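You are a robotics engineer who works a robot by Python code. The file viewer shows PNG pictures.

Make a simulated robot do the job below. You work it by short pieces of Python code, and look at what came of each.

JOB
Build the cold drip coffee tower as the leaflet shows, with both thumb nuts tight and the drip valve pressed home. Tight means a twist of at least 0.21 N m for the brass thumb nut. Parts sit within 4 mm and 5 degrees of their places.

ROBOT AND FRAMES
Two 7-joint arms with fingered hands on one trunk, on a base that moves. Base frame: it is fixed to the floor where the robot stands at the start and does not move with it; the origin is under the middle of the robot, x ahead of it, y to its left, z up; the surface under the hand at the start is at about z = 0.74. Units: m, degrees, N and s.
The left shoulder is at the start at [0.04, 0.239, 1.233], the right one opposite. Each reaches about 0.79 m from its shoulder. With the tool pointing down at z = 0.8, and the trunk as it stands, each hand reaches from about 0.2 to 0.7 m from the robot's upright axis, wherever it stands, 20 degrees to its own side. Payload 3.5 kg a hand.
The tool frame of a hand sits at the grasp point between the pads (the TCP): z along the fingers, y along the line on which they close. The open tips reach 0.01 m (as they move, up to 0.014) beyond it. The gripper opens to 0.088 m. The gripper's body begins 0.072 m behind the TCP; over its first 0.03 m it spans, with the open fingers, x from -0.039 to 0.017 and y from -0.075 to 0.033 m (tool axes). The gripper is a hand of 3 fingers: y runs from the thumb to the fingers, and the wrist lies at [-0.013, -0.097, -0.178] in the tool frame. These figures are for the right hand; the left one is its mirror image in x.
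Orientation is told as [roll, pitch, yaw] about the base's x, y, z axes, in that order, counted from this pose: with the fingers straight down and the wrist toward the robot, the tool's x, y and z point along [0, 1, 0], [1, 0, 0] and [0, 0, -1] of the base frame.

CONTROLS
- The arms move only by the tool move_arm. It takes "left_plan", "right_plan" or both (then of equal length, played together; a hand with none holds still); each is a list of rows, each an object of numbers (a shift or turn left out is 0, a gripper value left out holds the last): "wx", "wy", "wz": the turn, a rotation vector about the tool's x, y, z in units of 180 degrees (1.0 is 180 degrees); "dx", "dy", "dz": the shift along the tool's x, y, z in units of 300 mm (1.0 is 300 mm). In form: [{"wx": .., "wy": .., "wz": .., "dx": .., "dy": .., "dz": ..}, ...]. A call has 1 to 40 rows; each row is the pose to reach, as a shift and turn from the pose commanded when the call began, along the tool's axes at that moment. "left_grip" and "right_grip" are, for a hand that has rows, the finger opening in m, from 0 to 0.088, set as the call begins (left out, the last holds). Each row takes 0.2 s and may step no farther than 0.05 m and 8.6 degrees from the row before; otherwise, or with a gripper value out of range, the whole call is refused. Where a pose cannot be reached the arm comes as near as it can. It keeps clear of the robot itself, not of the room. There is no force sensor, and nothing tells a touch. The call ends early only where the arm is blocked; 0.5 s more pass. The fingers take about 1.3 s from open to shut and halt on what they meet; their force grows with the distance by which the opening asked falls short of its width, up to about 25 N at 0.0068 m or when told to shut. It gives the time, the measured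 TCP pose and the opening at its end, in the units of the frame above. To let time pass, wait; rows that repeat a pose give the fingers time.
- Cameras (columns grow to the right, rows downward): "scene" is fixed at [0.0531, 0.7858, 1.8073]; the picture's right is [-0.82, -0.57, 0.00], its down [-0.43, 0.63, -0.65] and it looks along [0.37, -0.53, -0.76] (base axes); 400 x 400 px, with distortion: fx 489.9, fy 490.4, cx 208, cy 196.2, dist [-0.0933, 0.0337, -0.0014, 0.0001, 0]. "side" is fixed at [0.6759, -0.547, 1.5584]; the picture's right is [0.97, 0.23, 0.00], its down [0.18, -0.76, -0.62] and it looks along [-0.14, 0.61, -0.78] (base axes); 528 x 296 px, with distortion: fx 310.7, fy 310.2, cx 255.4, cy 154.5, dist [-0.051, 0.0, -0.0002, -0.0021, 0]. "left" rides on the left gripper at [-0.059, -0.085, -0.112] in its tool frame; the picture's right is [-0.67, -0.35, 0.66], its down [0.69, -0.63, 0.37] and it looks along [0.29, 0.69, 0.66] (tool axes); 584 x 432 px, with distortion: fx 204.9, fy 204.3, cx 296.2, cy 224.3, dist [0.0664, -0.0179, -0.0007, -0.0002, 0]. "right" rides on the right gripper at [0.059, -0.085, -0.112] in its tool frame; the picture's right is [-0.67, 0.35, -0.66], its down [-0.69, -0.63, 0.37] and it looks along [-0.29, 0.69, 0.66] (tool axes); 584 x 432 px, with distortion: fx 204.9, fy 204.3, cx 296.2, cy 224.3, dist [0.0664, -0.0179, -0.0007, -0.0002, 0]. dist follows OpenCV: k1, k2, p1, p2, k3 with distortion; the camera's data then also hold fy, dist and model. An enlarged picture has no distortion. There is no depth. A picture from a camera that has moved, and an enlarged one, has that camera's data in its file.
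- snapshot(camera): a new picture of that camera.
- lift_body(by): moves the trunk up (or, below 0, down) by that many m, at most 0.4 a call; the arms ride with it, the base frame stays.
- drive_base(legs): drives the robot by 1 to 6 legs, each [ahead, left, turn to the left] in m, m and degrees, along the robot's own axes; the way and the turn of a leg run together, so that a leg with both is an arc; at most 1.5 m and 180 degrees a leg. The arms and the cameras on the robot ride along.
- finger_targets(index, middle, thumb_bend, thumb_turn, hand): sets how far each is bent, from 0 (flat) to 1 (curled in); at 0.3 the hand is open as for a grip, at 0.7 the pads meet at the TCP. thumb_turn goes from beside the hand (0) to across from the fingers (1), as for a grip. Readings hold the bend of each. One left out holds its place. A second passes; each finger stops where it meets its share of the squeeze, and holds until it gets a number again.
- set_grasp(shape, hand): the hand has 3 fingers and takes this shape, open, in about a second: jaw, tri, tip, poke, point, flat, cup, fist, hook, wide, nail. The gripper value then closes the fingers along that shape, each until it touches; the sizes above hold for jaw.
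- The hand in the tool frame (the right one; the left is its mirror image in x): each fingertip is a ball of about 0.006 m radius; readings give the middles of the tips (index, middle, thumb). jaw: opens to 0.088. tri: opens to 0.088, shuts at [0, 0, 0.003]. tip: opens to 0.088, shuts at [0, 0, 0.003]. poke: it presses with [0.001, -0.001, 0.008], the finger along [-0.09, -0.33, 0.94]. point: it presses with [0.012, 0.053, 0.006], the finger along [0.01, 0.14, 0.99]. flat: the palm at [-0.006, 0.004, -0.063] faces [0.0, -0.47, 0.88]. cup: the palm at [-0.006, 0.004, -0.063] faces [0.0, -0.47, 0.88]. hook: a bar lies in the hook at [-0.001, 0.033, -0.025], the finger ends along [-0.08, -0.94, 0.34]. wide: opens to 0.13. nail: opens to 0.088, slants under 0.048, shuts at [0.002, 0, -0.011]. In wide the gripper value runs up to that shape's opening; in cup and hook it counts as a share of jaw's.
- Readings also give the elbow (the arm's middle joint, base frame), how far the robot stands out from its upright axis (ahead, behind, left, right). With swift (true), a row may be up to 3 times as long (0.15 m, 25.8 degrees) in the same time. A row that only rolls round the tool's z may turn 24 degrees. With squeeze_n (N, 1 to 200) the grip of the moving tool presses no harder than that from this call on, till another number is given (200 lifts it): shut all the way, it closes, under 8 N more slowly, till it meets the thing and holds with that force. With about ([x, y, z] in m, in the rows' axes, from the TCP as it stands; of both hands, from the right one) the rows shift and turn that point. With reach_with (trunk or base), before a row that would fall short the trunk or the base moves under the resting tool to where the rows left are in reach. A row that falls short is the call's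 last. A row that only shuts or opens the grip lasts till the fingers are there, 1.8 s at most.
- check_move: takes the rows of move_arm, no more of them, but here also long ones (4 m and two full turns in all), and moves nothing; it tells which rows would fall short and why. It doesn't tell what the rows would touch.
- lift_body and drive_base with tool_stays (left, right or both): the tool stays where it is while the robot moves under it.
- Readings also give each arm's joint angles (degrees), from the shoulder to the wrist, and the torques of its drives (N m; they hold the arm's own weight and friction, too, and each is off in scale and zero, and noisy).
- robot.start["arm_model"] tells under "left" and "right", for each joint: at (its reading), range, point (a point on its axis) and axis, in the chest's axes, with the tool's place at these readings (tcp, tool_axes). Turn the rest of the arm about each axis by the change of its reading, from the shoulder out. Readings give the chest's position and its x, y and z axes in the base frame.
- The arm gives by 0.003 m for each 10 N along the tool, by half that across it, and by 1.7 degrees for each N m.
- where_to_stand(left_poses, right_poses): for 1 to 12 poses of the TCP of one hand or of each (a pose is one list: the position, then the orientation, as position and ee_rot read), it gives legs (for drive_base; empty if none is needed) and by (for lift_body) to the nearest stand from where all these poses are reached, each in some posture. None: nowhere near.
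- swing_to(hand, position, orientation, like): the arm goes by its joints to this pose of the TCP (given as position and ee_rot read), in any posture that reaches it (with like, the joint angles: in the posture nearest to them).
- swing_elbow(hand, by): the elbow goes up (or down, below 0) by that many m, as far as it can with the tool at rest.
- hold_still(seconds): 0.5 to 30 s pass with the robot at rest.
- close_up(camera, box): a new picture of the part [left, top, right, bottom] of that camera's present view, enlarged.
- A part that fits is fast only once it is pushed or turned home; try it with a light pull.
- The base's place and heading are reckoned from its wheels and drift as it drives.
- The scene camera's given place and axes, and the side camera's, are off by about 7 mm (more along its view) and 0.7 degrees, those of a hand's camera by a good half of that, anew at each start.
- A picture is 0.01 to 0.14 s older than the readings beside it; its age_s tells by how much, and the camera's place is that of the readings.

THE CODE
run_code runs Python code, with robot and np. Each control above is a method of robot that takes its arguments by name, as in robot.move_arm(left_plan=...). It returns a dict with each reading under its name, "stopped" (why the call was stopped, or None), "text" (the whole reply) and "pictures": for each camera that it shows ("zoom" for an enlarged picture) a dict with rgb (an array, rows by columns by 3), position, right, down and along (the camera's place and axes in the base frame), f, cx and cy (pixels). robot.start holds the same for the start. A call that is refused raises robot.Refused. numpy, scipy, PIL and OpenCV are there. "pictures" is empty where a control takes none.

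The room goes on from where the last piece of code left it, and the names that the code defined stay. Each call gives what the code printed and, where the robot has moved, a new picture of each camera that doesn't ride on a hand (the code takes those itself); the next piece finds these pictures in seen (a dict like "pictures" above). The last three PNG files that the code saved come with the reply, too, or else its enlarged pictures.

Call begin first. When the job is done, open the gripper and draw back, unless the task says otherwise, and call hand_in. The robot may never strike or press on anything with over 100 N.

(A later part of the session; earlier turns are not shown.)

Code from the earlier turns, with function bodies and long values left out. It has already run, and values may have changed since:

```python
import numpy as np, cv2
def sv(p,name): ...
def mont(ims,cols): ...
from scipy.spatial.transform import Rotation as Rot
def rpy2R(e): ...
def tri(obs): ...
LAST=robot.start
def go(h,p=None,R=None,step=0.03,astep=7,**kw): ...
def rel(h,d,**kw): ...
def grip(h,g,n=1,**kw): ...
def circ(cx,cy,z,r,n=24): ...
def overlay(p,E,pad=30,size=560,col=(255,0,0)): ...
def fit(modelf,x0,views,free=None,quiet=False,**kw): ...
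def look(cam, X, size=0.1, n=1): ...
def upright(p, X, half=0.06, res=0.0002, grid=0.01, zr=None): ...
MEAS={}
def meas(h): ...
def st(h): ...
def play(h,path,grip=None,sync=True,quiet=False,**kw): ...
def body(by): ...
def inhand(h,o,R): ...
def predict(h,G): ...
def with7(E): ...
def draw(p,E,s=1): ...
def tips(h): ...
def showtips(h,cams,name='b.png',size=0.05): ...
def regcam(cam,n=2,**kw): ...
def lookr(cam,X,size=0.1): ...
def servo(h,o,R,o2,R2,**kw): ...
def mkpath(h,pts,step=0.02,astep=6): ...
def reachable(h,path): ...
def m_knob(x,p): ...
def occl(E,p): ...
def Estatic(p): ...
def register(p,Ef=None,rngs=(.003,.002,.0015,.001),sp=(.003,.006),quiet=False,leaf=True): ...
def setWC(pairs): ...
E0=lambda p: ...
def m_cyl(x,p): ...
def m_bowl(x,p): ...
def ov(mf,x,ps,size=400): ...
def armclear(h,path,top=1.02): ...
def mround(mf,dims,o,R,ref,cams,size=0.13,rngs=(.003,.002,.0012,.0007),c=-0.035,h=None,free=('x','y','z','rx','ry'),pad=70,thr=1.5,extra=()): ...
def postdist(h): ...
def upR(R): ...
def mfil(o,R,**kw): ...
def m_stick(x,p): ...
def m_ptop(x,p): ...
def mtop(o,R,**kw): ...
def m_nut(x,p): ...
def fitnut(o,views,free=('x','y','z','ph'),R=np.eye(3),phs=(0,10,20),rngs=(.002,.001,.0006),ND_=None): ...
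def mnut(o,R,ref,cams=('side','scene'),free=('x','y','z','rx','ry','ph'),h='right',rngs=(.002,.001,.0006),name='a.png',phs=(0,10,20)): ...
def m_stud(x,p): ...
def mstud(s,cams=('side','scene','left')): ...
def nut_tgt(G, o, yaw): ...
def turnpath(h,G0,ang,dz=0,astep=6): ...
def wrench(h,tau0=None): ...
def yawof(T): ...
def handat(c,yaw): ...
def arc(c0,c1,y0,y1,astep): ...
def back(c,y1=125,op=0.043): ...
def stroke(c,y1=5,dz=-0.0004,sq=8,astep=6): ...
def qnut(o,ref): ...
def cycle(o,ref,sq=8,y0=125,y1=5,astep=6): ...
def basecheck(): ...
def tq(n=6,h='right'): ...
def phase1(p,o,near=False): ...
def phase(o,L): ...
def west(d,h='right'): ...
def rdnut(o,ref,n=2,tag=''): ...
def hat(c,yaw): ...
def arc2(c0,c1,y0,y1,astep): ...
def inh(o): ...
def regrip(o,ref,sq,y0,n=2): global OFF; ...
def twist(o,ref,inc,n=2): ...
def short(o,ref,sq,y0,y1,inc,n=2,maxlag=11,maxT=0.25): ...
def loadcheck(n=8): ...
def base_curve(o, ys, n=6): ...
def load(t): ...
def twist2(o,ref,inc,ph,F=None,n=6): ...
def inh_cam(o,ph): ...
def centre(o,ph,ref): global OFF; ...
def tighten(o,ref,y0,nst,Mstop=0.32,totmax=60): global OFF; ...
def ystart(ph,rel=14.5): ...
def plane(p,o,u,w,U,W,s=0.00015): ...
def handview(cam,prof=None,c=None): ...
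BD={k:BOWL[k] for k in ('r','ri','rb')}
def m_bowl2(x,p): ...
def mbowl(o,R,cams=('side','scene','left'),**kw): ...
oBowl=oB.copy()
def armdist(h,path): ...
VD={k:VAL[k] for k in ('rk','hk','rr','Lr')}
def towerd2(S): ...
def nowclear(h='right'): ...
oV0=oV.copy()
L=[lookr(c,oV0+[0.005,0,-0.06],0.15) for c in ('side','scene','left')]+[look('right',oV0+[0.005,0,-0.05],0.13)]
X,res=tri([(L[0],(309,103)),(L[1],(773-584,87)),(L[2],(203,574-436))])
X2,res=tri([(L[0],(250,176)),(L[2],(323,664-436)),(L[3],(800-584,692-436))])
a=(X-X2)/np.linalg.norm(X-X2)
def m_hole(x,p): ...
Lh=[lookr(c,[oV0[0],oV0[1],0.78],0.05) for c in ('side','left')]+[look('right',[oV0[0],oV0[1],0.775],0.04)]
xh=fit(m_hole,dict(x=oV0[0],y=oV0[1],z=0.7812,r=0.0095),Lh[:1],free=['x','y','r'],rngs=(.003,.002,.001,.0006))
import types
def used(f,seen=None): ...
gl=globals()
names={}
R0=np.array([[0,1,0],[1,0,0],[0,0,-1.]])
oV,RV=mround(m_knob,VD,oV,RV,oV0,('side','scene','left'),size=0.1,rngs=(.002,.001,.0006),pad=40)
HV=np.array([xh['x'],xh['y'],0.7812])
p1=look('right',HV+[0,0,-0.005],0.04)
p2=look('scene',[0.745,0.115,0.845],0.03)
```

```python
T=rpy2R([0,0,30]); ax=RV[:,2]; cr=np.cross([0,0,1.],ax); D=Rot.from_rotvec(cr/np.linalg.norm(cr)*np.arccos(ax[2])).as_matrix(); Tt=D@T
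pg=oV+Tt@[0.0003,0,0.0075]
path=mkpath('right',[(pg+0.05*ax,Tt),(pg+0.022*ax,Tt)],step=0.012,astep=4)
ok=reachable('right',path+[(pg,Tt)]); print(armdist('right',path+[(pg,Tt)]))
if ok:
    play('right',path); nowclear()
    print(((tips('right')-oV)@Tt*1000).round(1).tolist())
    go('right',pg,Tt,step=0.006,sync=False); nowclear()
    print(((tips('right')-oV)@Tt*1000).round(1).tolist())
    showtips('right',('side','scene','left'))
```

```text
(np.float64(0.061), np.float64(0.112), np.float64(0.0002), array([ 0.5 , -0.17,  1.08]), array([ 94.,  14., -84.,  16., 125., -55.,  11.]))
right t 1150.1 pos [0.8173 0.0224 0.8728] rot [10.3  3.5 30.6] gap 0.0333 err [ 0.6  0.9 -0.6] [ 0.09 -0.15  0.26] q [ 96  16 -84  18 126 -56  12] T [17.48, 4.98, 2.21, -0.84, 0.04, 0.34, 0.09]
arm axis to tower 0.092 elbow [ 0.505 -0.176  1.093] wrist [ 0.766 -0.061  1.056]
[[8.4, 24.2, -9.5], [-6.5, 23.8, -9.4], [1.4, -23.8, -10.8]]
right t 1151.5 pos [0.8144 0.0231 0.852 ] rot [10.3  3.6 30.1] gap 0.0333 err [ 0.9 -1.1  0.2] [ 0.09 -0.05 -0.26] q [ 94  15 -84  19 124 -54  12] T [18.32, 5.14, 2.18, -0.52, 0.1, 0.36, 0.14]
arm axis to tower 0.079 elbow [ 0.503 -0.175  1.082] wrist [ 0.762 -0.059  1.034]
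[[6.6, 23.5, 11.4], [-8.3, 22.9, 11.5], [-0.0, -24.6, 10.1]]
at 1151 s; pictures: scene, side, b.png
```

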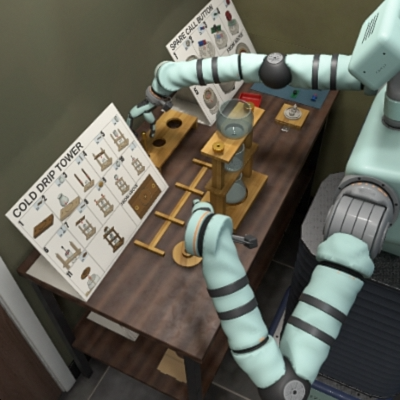

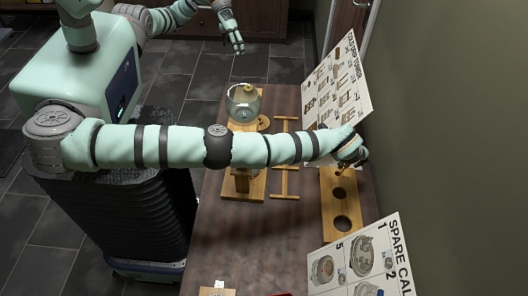

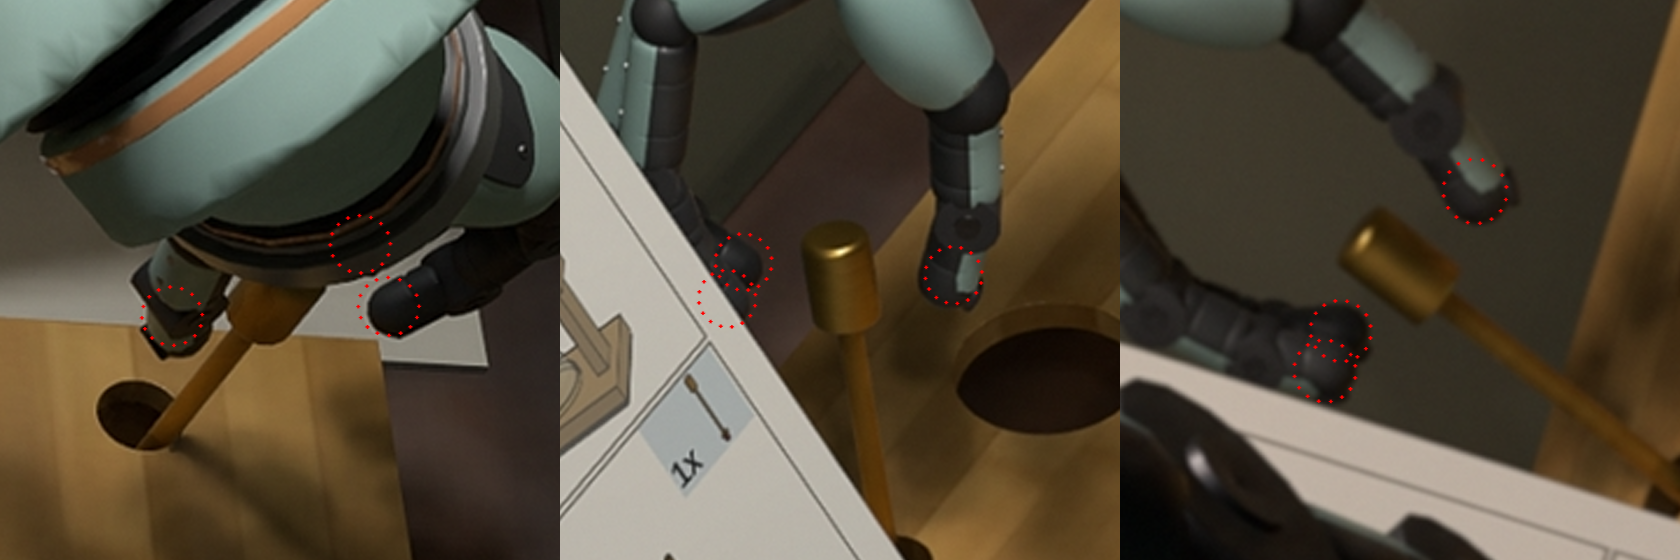

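```python
VD['Lr']=0.072
def mval(o,R,ref,cams=('side','scene','left'),**kw):
    kw.setdefault('size',0.11); kw.setdefault('c',-0.045); kw.setdefault('pad',40)
    o,R=mround(m_knob,VD,o,R,ref,cams,rngs=(.003,.002,.001,.0006),h='right',**kw)
    print('  collar off',((o-0.106*R[:,2]-ref)*1000).round(1),'gap',LAST['right_finger_gap']); return o,R
grip('right',0.0,squeeze_n=7)
oV,RV=mval(oV,RV,HV)
tg=np.array([HV[0],HV[1],0.8595+0.003])
servo('right',oV,RV,tg,upR(RV),step=0.004,astep=2.5); nowclear()
oV,RV=mval(tg,upR(RV),HV)
```

```text
right t 1153.1 pos [0.8145 0.0232 0.852 ] rot [10.3  3.6 30.1] gap 0.006 err [ 1.  -1.   0.2] [ 0.1  -0.05 -0.27] q [ 94  15 -84  19 124 -54  12] T [18.28, 4.76, 2.34, -0.66, 0.06, 0.34, 0.09]
off mm [ 17.5 -14.9  77.4] axis [ 0.16  -0.129  0.979] tilt 11.84 score 0.53
  tips [[7.6, 7.7, 10.3], [-8.3, 6.1, 10.4], [-0.4, -14.1, 8.7]]
  collar off [  0.6  -1.2 -26.4] gap 0.006
right t 1154.8 pos [0.7968 0.0374 0.8542] rot [-0.5 -0.1 29.9] gap 0.0054 err [-0.3 -0.8 -1.1] [ 0.01  0.42 -0.16] q [ 101   23 -102   47  103  -42   41] T [18.22, 4.71, 4.14, -1.91, -0.05, 0.22, 0.02]
arm axis to tower 0.093 elbow [ 0.514 -0.208  1.123] wrist [ 0.716 -0.022  1.037]
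off mm [-3.5 -0.6 81.1] axis [-0.026 -0.007  1.   ] tilt 1.53 score 0.64
  tips [[7.9, 9.4, 11.5], [-8.4, 7.5, 11.0], [-1.3, -11.5, 10.8]]
  collar off [ -0.8   0.1 -24.9] gap 0.0054
at 1155 s; pictures: scene, side, a.png
```

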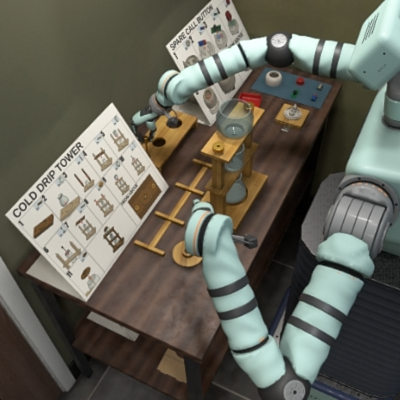

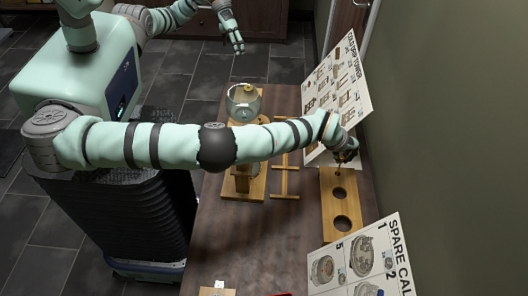

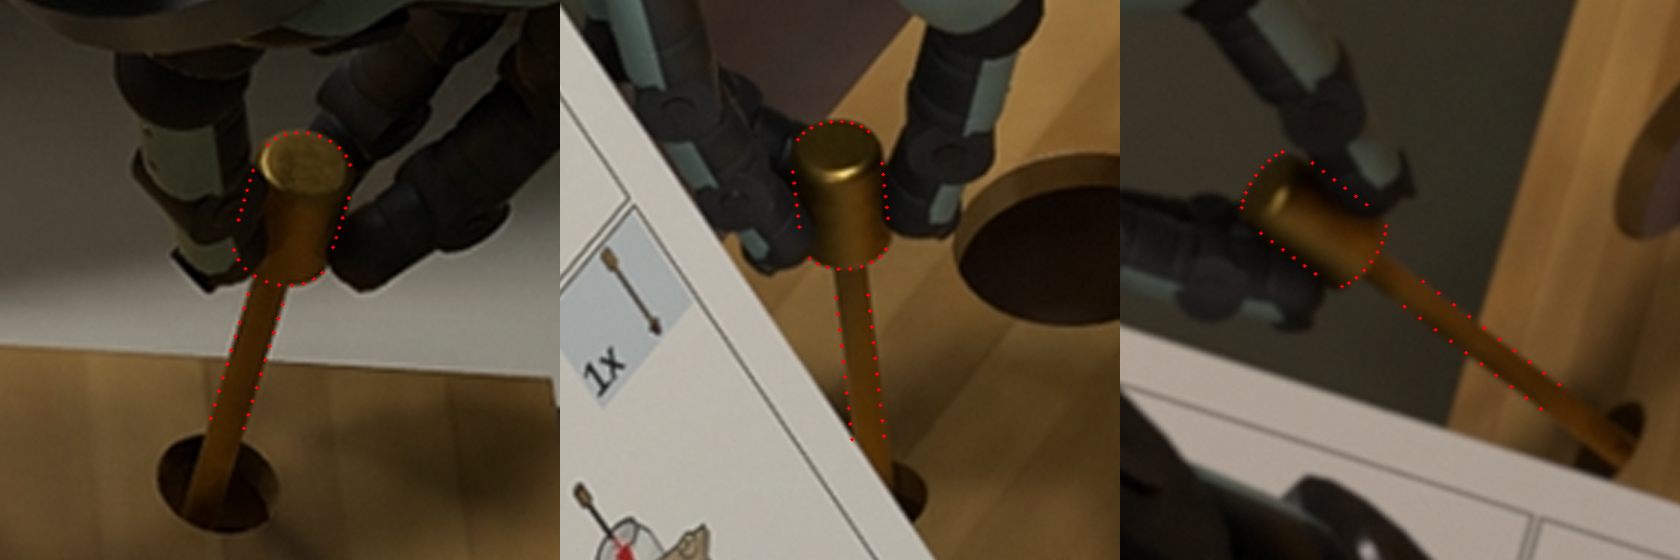

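```python
def vstep(o,R,ref,dz,Lc=0.106,gain=0.8,tg=0.6):
    col=o-Lc*R[:,2]; cr=np.cross(R[:,2],[0,0,1.]); R2=Rot.from_rotvec(cr*tg).as_matrix()@R
    c2=col+[0,0,dz]; c2[:2]+=gain*(ref-col)[:2]; o2=c2+Lc*R2[:,2]
    servo('right',o,R,o2,R2,step=0.003,astep=2,quiet=True); meas('right'); return o2,R2
for dz in (0.007,0.005,0.003,0.003,0.003,0.003,0.003):
    e=np.linalg.norm((oV-0.106*RV[:,2]-HV)[:2]); z=(oV-0.106*RV[:,2]-HV)[2]
    if e>0.0013 and z>-0.013: dz=0.0
    o2,R2=vstep(oV,RV,HV,dz)
    VD['Lr']=min(0.098,o2[2]-0.7812-0.006)
    oV,RV=mval(o2,R2,HV)
    if ((tips('right')-oV)@MEAS['right'][1])[:,2].mean()<0.0075: print('slipping'); break
```

```text
off mm [-1.2 -1.2 88.1] axis [0.003 0.002 1.   ] tilt 0.18 score 0.53
  tips [[7.8, 8.1, 10.2], [-8.5, 6.2, 9.7], [-0.2, -12.1, 9.8]]
  collar off [ -1.5  -1.3 -17.9] gap 0.0054
off mm [ 1.1  0.9 93.4] axis [0.039 0.019 0.999] tilt 2.49 score 0.59
  tips [[7.9, 8.7, 10.0], [-9.2, 7.9, 10.6], [-1.8, -12.0, 9.2]]
  collar off [ -3.1  -1.2 -12.5] gap 0.0045
off mm [ 1.1 -0.  93.4] axis [0.023 0.01  1.   ] tilt 1.41 score 0.56
  tips [[7.9, 7.6, 10.0], [-9.2, 6.8, 10.6], [-1.5, -13.0, 7.8]]
  collar off [ -1.3  -1.1 -12.6] gap 0.0044
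off mm [ 0.9  1.  93.2] axis [0.01  0.009 1.   ] tilt 0.78 score 0.59
  tips [[8.4, 8.2, 11.0], [-8.7, 7.4, 11.6], [-1.0, -12.4, 8.8]]
  collar off [ -0.2   0.1 -12.7] gap 0.0044
off mm [-0.3 -0.6 96.6] axis [-0.016 -0.02   1.   ] tilt 1.45 score 0.56
  tips [[8.0, 7.3, 10.0], [-8.6, 5.3, 9.9], [-0.1, -13.3, 9.7]]
  collar off [ 1.3  1.5 -9.3] gap 0.0045
off mm [-0.   0.1 96.7] axis [-0.006  0.016  1.   ] tilt 0.98 score 0.56
  tips [[6.5, 6.5, 10.9], [-8.6, 5.0, 10.1], [-0.3, -13.7, 10.2]]
  collar off [ 0.7 -1.6 -9.3] gap 0.0049
off mm [-0.5  0.4 97. ] axis [-0.003 -0.004  1.   ] tilt 0.28 score 0.6
  tips [[7.0, 7.2, 11.0], [-8.1, 5.7, 10.2], [0.2, -13.0, 10.3]]
  collar off [-0.2  0.9 -9. ] gap 0.0049
at 1160 s; pictures: scene, side, a.png
```

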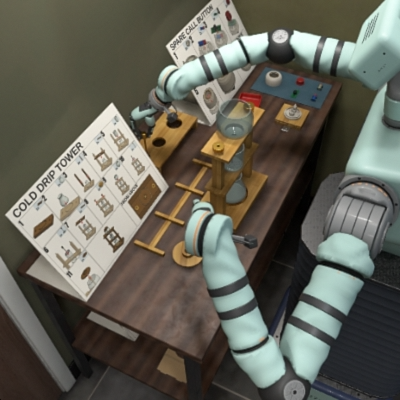

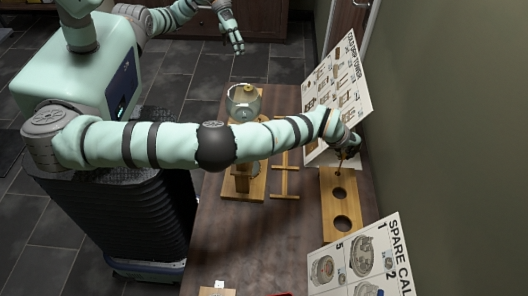

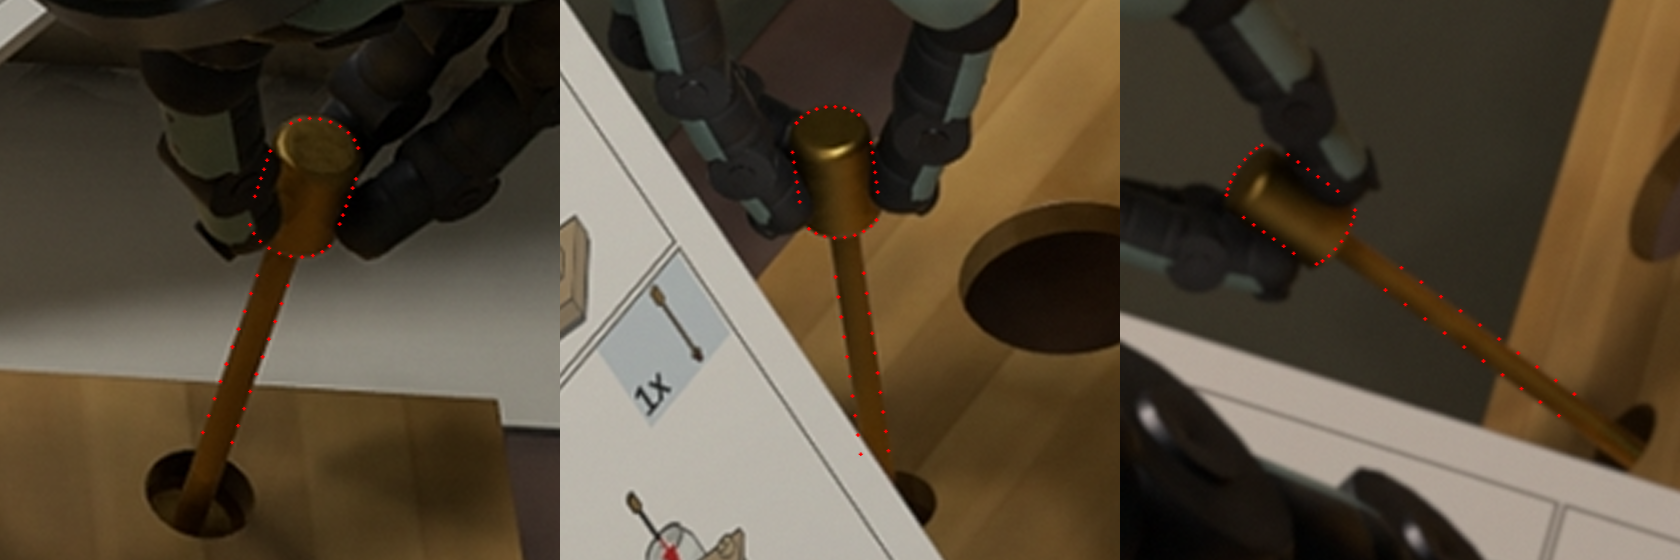

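```python
for k in range(8):
    e=np.linalg.norm((oV-0.106*RV[:,2]-HV)[:2]); z=(oV-0.106*RV[:,2]-HV)[2]
    dz=0.0 if (e>0.0015 and z<-0.002) else 0.0028
    o2,R2=vstep(oV,RV,HV,dz,gain=0.5,tg=0.0)
    VD['Lr']=min(0.098,o2[2]-0.7812-0.006)
    oV,RV=mval(o2,R2,HV)
    if ((tips('right')-oV)@MEAS['right'][1])[:,2].mean()<0.0075: print('slipping'); break
    if (oV-0.106*RV[:,2]-HV)[2]>0.003: break
```

```text
off mm [-0.4  0.6 99.2] axis [-0.004 -0.005  1.   ] tilt 0.37 score 0.58
  tips [[6.8, 8.0, 10.9], [-8.3, 6.5, 10.1], [-0.0, -12.2, 10.2]]
  collar off [-0.   1.1 -6.8] gap 0.0049
off mm [ -0.8  -0.7 102. ] axis [-0.002 -0.     1.   ] tilt 0.11 score 0.61
  tips [[6.2, 7.4, 10.9], [-8.9, 5.9, 10.1], [-0.6, -12.8, 10.2]]
  collar off [-0.6 -0.7 -4. ] gap 0.0049
off mm [ -0.5   0.1 105.1] axis [0.004 0.012 1.   ] tilt 0.7 score 0.56
  tips [[7.3, 7.1, 10.8], [-8.7, 6.0, 10.3], [-0.4, -12.7, 10.4]]
  collar off [-0.9 -1.2 -0.9] gap 0.0049
off mm [  0.5   0.9 108.3] axis [0.015 0.012 1.   ] tilt 1.09 score 0.62
  tips [[7.4, 6.8, 10.6], [-8.3, 6.7, 10.8], [-1.0, -13.2, 9.2]]
  collar off [-1.  -0.4  2.3] gap 0.0048
off mm [  1.2   1.6 111.3] axis [0.011 0.016 1.   ] tilt 1.1 score 0.59
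  tips [[6.4, 6.0, 10.9], [-8.3, 6.7, 9.4], [-1.3, -13.2, 8.9]]
  collar off [ 0.  -0.1  5.3] gap 0.005
at 1163 s; pictures: scene, side, a.png
```

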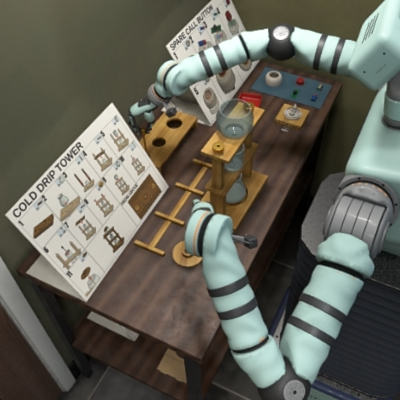

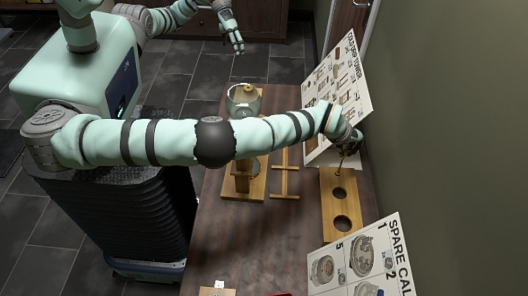

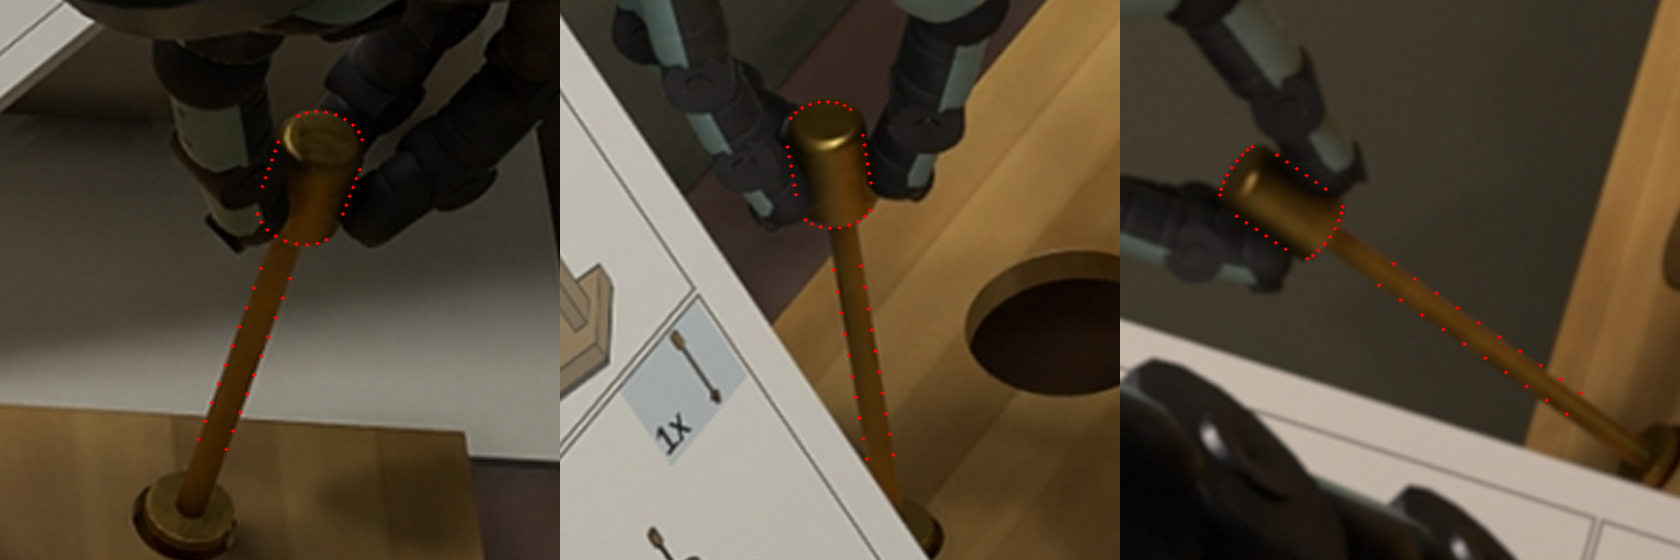

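```python
G=inhand('right',oV,RV)
rel('right',[0,0,0.014],step=0.004,sync=False)
rel('right',[0,-0.002,0.025],step=0.008,sync=False)
oV,RV=predict('right',G); VD['Lr']=0.098
oV,RV=mval(oV,RV,HV,size=0.15,c=-0.06); G=inhand('right',oV,RV)
if LAST['right_finger_gap']>0.002:
    rel('right',[-0.04,0.0,0.05],step=0.012,sync=False) if False else None
    go('right',[0.74,0.0,1.05],step=0.012,sync=False); nowclear()
    oV,RV=predict('right',G)
    oV,RV=mval(oV,RV,HV,size=0.15,c=-0.06,pad=80); G=inhand('right',oV,RV)
```

```text
right t 1163.8 pos [0.7995 0.0386 0.8995] rot [-0.1 -1.4 29.9] gap 0.005 err [-1.2 -0.9  1. ] [-0.01  0.46 -0.06] q [ 105   26 -102   50  106  -44   42] T [17.92, 4.37, 4.2, -2.56, -0.06, 0.24, 0.08]
right t 1164.9 pos [0.7995 0.0354 0.9251] rot [-0.  -1.3 30. ] gap 0.0067 err [-1.3 -2.1  1.6] [-0.01  0.54 -0.03] q [ 107   28 -101   52  108  -47   42] T [18.04, 4.92, 4.1, -2.37, -0.06, 0.29, 0.08]
off mm [  0.9  -1.6 151. ] axis [0.027 0.004 1.   ] tilt 1.56 score 0.57
  tips [[6.8, 6.3, 11.3], [-7.9, 7.0, 9.8], [-1.1, -13.9, 9.1]]
  collar off [-1.9 -2.  45. ] gap 0.0067
right t 1168.0 pos [ 0.7384 -0.0013  1.0511] rot [-0.1 -1.5 29.9] gap 0.0067 err [-1.6 -1.3  1.1] [ 0.05  0.4  -0.07] q [ 124   46 -104   78  113  -55   54] T [14.83, 4.14, 4.86, -3.04, -0.13, 0.18, 0.1]
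arm axis to tower 0.196 elbow [ 0.485 -0.291  1.264] wrist [ 0.655 -0.062  1.228]
off mm [-60.  -38.3 277.3] axis [0.031 0.009 0.999] tilt 1.82 score 0.66
  tips [[6.9, 6.1, 11.6], [-7.8, 6.8, 10.1], [-1.0, -14.1, 9.4]]
  collar off [-63.2 -39.2 171.4] gap 0.0067
at 1168 s; pictures: scene, side, a.png
```

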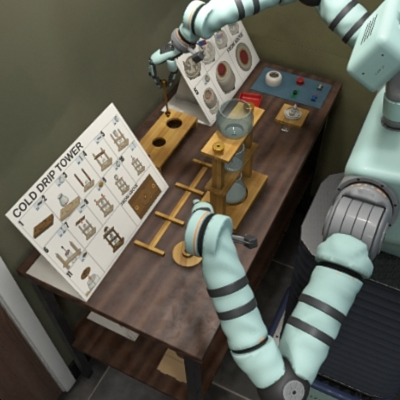

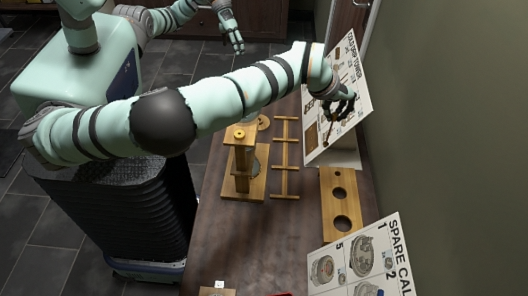

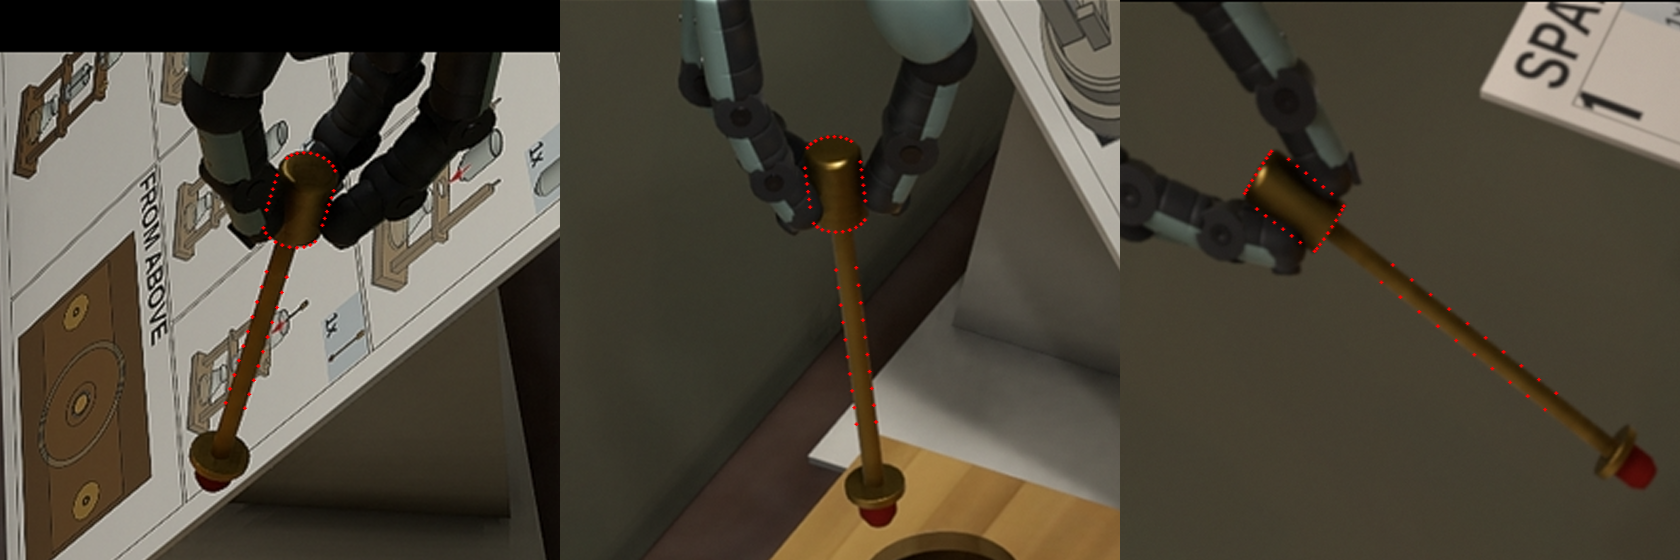

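```python
def alongview(cam,o,R,z0,z1,half=0.015,res=0.00005,gain=2.0):
    c=o+R[:,2]*(z0+z1)/2; p=lookr(cam,c,0.03); v=c-p['position']; u=np.cross(v,R[:,2]); u/=np.linalg.norm(u)
    im=np.ascontiguousarray(np.clip(plane(p,o,u,R[:,2],(-half,half),(z0,z1),res)*gain,0,255).astype(np.uint8))
    for k in np.arange(-half+0.005,half,0.005): im[::6,int(round((k+half)/res))]=(0,255,255)
    for k in np.arange(np.ceil(z0/0.005)*0.005+1e-6,z1,0.005):
        r_=min(int((z1-k)/res),im.shape[0]-1); im[r_,::6]=(0,255,255); cv2.putText(im,'%d'%round(k*1000),(2,r_-2),0,0.5,(255,255,255),1)
    return im
sv(alongview('left',oV,RV,-0.13,-0.095),'b.png')
T=rpy2R([0,0,25])
for dzb in (0,):
    pth=mkpath('right',[([0.66,0.0,1.205],T),([oBowl[0],oBowl[1],1.205],T),([oBowl[0],oBowl[1],1.085],T)])
    print(reachable('right',pth),armdist('right',pth))
```

```text
True (np.float64(0.198), np.float64(0.12), np.float64(0.0), array([ 0.4 , -0.31,  1.37]), array([ 151.,   53., -109.,  123.,  110.,  -62.,  101.]))
at 1168 s; pictures: scene, side, b.png
```

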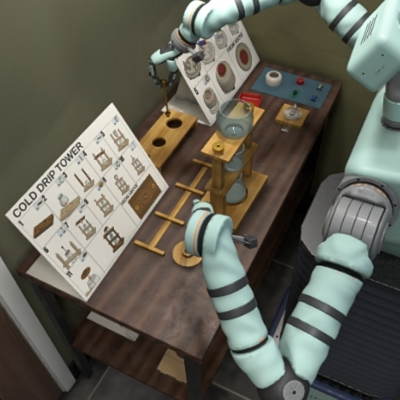

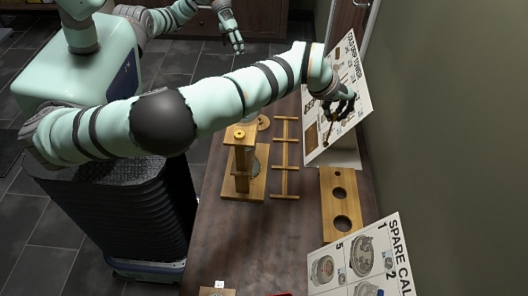

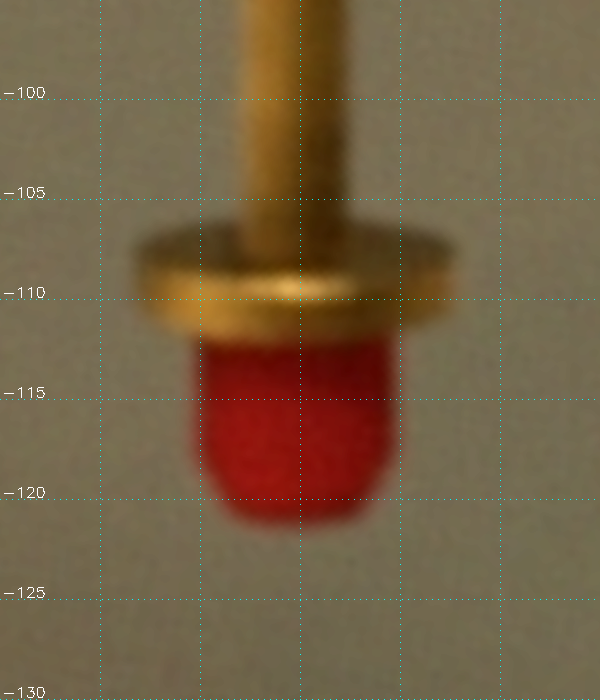

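```python
body(0.07)
pth=mkpath('left',[([0.41,0.28,0.935],[0,-36,-45])],step=0.02,astep=5)
if reachable('left',pth):
    play('left',pth); print(LAST['left_elbow'])
    q=regcam('left',3); print(q['position'])
    p=lookr('left',oBowl+[0,0,-0.03],0.22); sv(draw(p,m_bowl2(dict(x=oBowl[0],y=oBowl[1],z=oBowl[2],rx=0,ry=0,R0=np.eye(3),**BD),p)),'a.png')
    p=lookr('left',oBowl+[0,0,-0.085],0.07); sv(np.clip(upright(p,oBowl,half=0.04,res=0.0001,grid=0.005,zr=(oBowl[2]-0.11,oBowl[2]-0.06)).astype(float)*1.8,0,255).astype(np.uint8),'b.png'); print(oBowl)
```

```text
None [0.0957, -0.0407, 1.183] [0.9841, 0.1433, -0.1047] [-0.261, 0.193] [0.0918, -0.0418, 8.5]
left t 1169.7 pos [0.4008 0.3011 0.9989] rot [ -0.1  -9.8 -44.8] gap 0.0834 err [ 0.7  2.5 -1.2] [-0.14  0.08  0.01] q [   2   50   23  132  119 -102   10] T [4.08, 7.9, 5.16, 1.56, 0.28, 0.55, -0.05]
right t 1169.7 pos [ 0.7394 -0.0007  1.0501] rot [-0.  -1.7 29.9] gap 0.0067 err [-0.6 -0.7  0.1] [ 0.19  0.26 -0.07] q [ 112   39 -106   73  106  -46   52] T [17.01, 4.89, 5.07, -2.39, -0.17, 0.14, 0.15]
left t 1171.2 pos [0.4094 0.2791 0.9342] rot [  0.1 -36.3 -45. ] gap 0.0834 err [-0.6 -0.9 -0.8] [-0.14 -0.21  0.01] q [ -6  19  28 123 119 -96 -26] T [3.59, 4.71, 2.7, 3.83, 0.35, 0.63, 0.05]
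[0.0511, 0.3081, 0.9023]
reg world mm [-1.1  0.6 -0.7] deg [0.02 0.03 0.08] n 366 125 med 0.39 0.07
[0.2776 0.3261 0.9693]
[0.5151 0.0085 1.0715]
at 1171 s; pictures: scene, side, a.png, b.png
```

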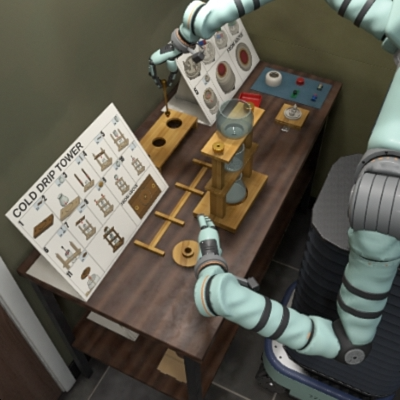

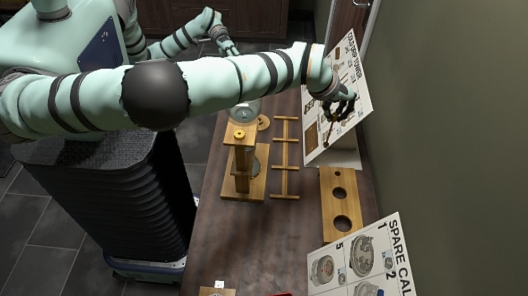

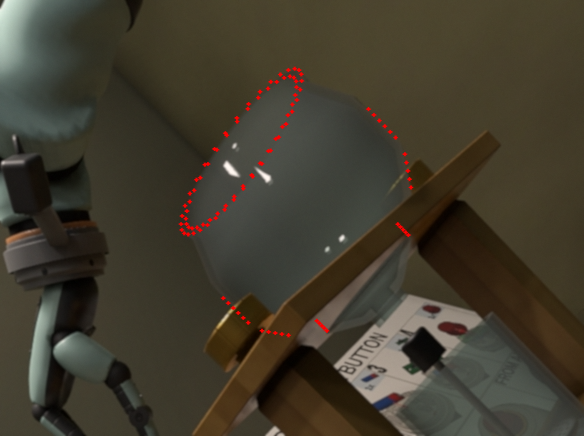

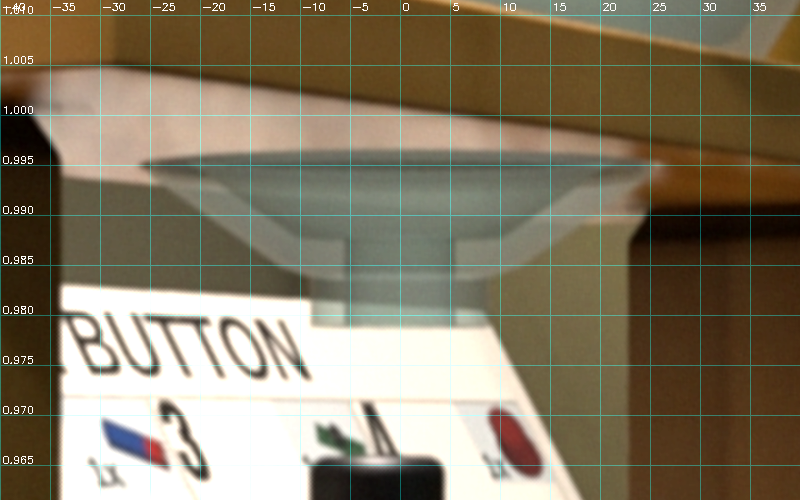

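```python
VD.update(rd=0.008,H=0.1075)
SEAT=np.array([oBowl[0],oBowl[1],0.9877])
oV,RV=predict('right',G)
def mv(o,R,cams=('side','scene','left')):
    o,R=mround(m_knob,VD,o,R,SEAT+[0,0,0.1105],cams,rngs=(.003,.002,.001,.0006),h='right',size=0.15,c=-0.06,pad=30)
    print('  tip off',((o-0.121*R[:,2]-SEAT)*1000).round(1),'gap',LAST['right_finger_gap']); return o,R
T=rpy2R([0,-1,25])
pth=mkpath('right',[([0.68,0.0,1.21],T),([oBowl[0],oBowl[1],1.21],T)],step=0.014)
if reachable('right',pth):
    play('right',pth,sync=False); nowclear()
    oV,RV=predict('right',G)
    oV,RV=mv(oV,RV); G=inhand('right',oV,RV)
```

```text
right t 1176.8 pos [0.5136 0.008  1.2111] rot [-0.3 -1.  25.2] gap 0.0048 err [-1.4 -0.4  1.1] [-0.32 -0.1   0.17] q [ 147   53 -106  114  119  -66   90] T [9.47, 2.19, 4.08, -4.55, -0.23, 0.03, 0.03]
arm axis to tower 0.315 elbow [ 0.362 -0.32   1.45 ] wrist [ 0.426 -0.046  1.388]
off mm [ -2.3   0.  120.8] axis [-0.006 -0.     1.   ] tilt 0.37 score 0.61
  tips [[7.0, 7.2, 12.1], [-7.7, 7.9, 10.6], [-0.3, -12.8, 11.1]]
  tip off [ -1.6   0.1 110.3] gap 0.0048
at 1177 s; pictures: scene, side, a.png
```

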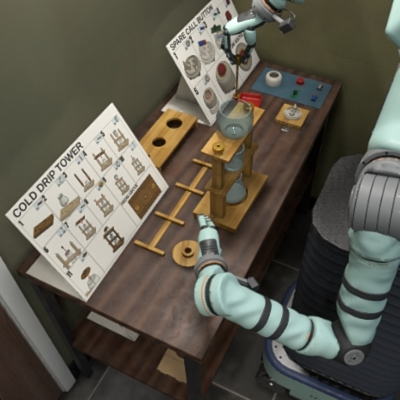

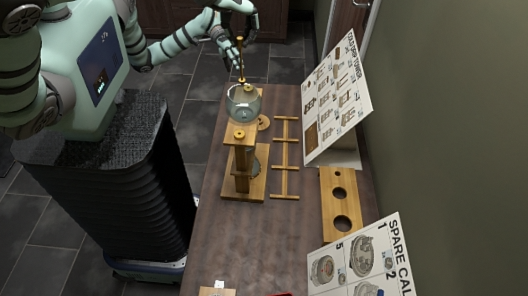

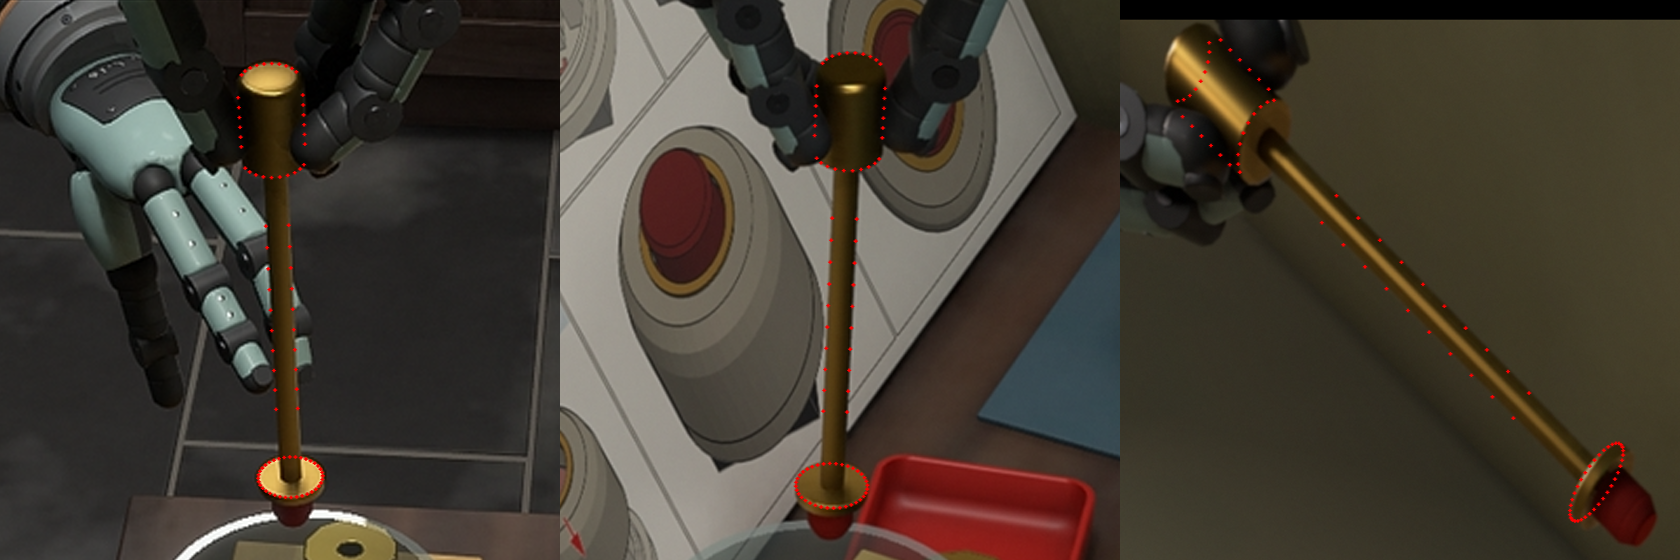

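```python
tg=SEAT+[0,0,0.121+0.015]
servo('right',oV,RV,tg,upR(RV),step=0.012); nowclear()
oV,RV=mv(tg,upR(RV))
o2,R2=vstep(oV,RV,SEAT,-0.011,Lc=0.121,gain=0.8,tg=0.6)
oV,RV=mv(o2,R2)
def plugview():
    p=lookr('left',oBowl+[0,0,-0.085],0.07); a=np.clip(upright(p,oBowl,half=0.025,res=0.0001,grid=0.005,zr=(oBowl[2]-0.105,oBowl[2]-0.06)).astype(float)*1.8,0,255).astype(np.uint8)
    out=[a]
    for c in ('side','scene'):
        p=lookr(c,SEAT,0.03); out.append(overlay(p,with7(circ(SEAT[0],SEAT[1],SEAT[2],0.0055,16)),pad=45,size=450))
    sv(mont(out,3),'b.png')
plugview()
```

```text
right t 1178.7 pos [0.5157 0.0078 1.1155] rot [ 0.  -0.7 25.2] gap 0.0048 err [-1.6 -0.7  0.9] [-0.11 -0.09  0.18] q [ 140   48 -112  122   98  -57  106] T [11.16, 3.72, 4.16, -2.87, -0.24, -0.05, 0.09]
arm axis to tower 0.224 elbow [ 0.394 -0.299  1.427] wrist [ 0.429 -0.047  1.293]
off mm [-0.3 -0.1 24.7] axis [-0.001 -0.     1.   ] tilt 0.04 score 0.58
  tips [[6.7, 7.3, 11.6], [-8.0, 8.0, 10.1], [-0.6, -12.7, 10.6]]
  tip off [-0.3 -0.1 14.2] gap 0.0048
off mm [ 1.2  0.5 14. ] axis [0.014 0.008 1.   ] tilt 0.93 score 0.51
  tips [[7.4, 7.2, 12.6], [-7.3, 7.9, 11.1], [-0.2, -12.8, 9.8]]
  tip off [-0.5 -0.5  3.5] gap 0.0055
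at 1180 s; pictures: scene, side, a.png, b.png
```

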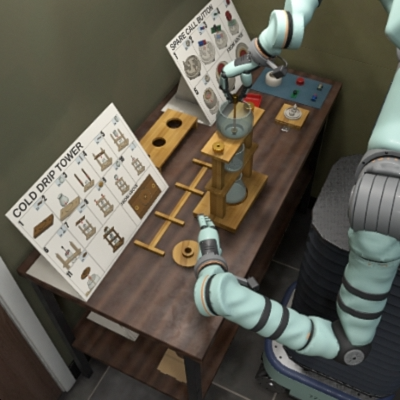

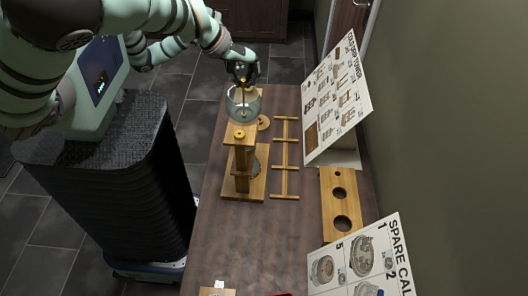

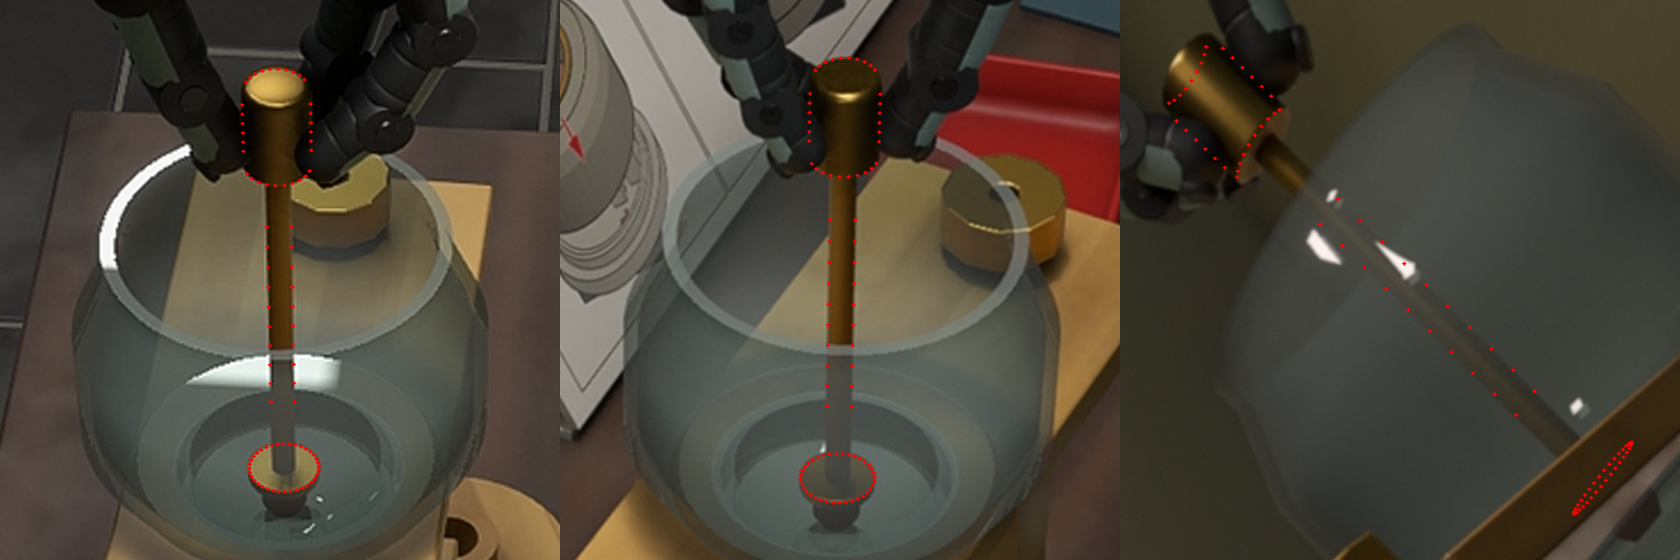

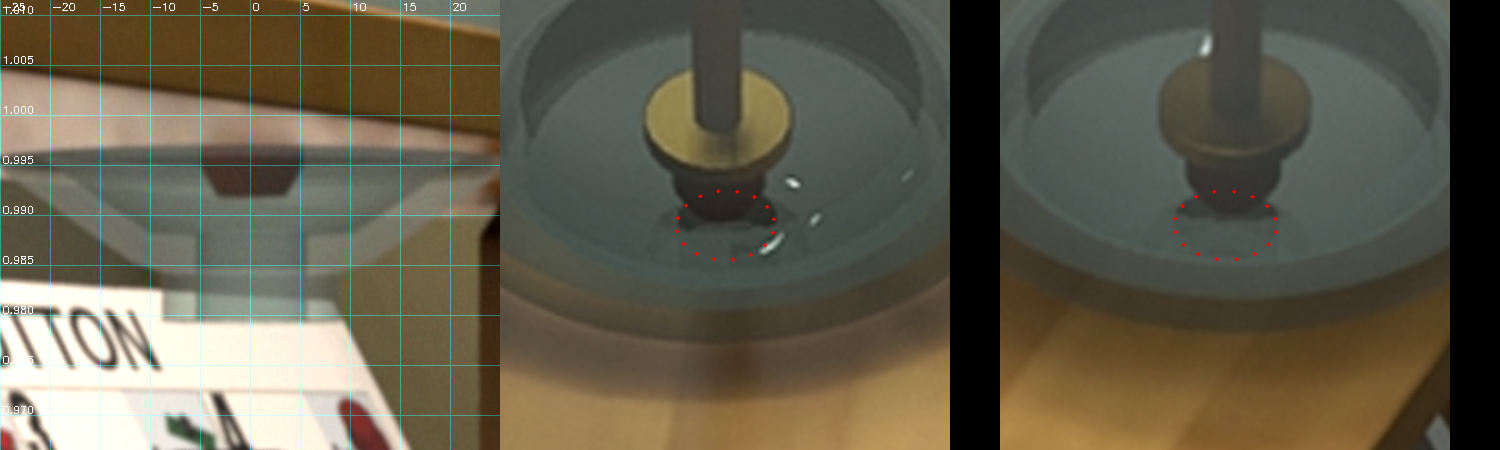

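```python
t0=tq(6).mean(0)
def force(t0,n=4):
    w,s=west(tq(n).mean(0)-t0); print('  force',w[:3].round(1)); return w[:3]
for k in range(5):
    z0=oV[2]
    o2,R2=vstep(oV,RV,SEAT,-0.003,Lc=0.121,gain=0.4 if k<2 else 0.0,tg=0.4)
    oV,RV=mv(o2,R2); Fv=force(t0)
    if z0-oV[2]<0.0012 or Fv[2]<-5: break
plugview()
```

```text
off mm [ 0.8 -0.2 11.2] axis [0.04  0.022 0.999] tilt 2.63 score 0.58
  tips [[7.4, 7.8, 12.1], [-7.3, 8.5, 10.6], [-0.3, -11.9, 9.9]]
  tip off [-4.  -2.9  0.8] gap 0.0066
  force [-0.3 -0.2  0. ]
off mm [-0.1  0.  10.2] axis [0.024 0.016 1.   ] tilt 1.67 score 0.54
  tips [[6.7, 6.7, 13.0], [-8.0, 7.4, 11.5], [-1.0, -13.0, 10.8]]
  tip off [-3.1 -1.9 -0.3] gap 0.0066
  force [-0.3 -0.4 -4.2]
at 1188 s; pictures: scene, side, a.png, b.png
```

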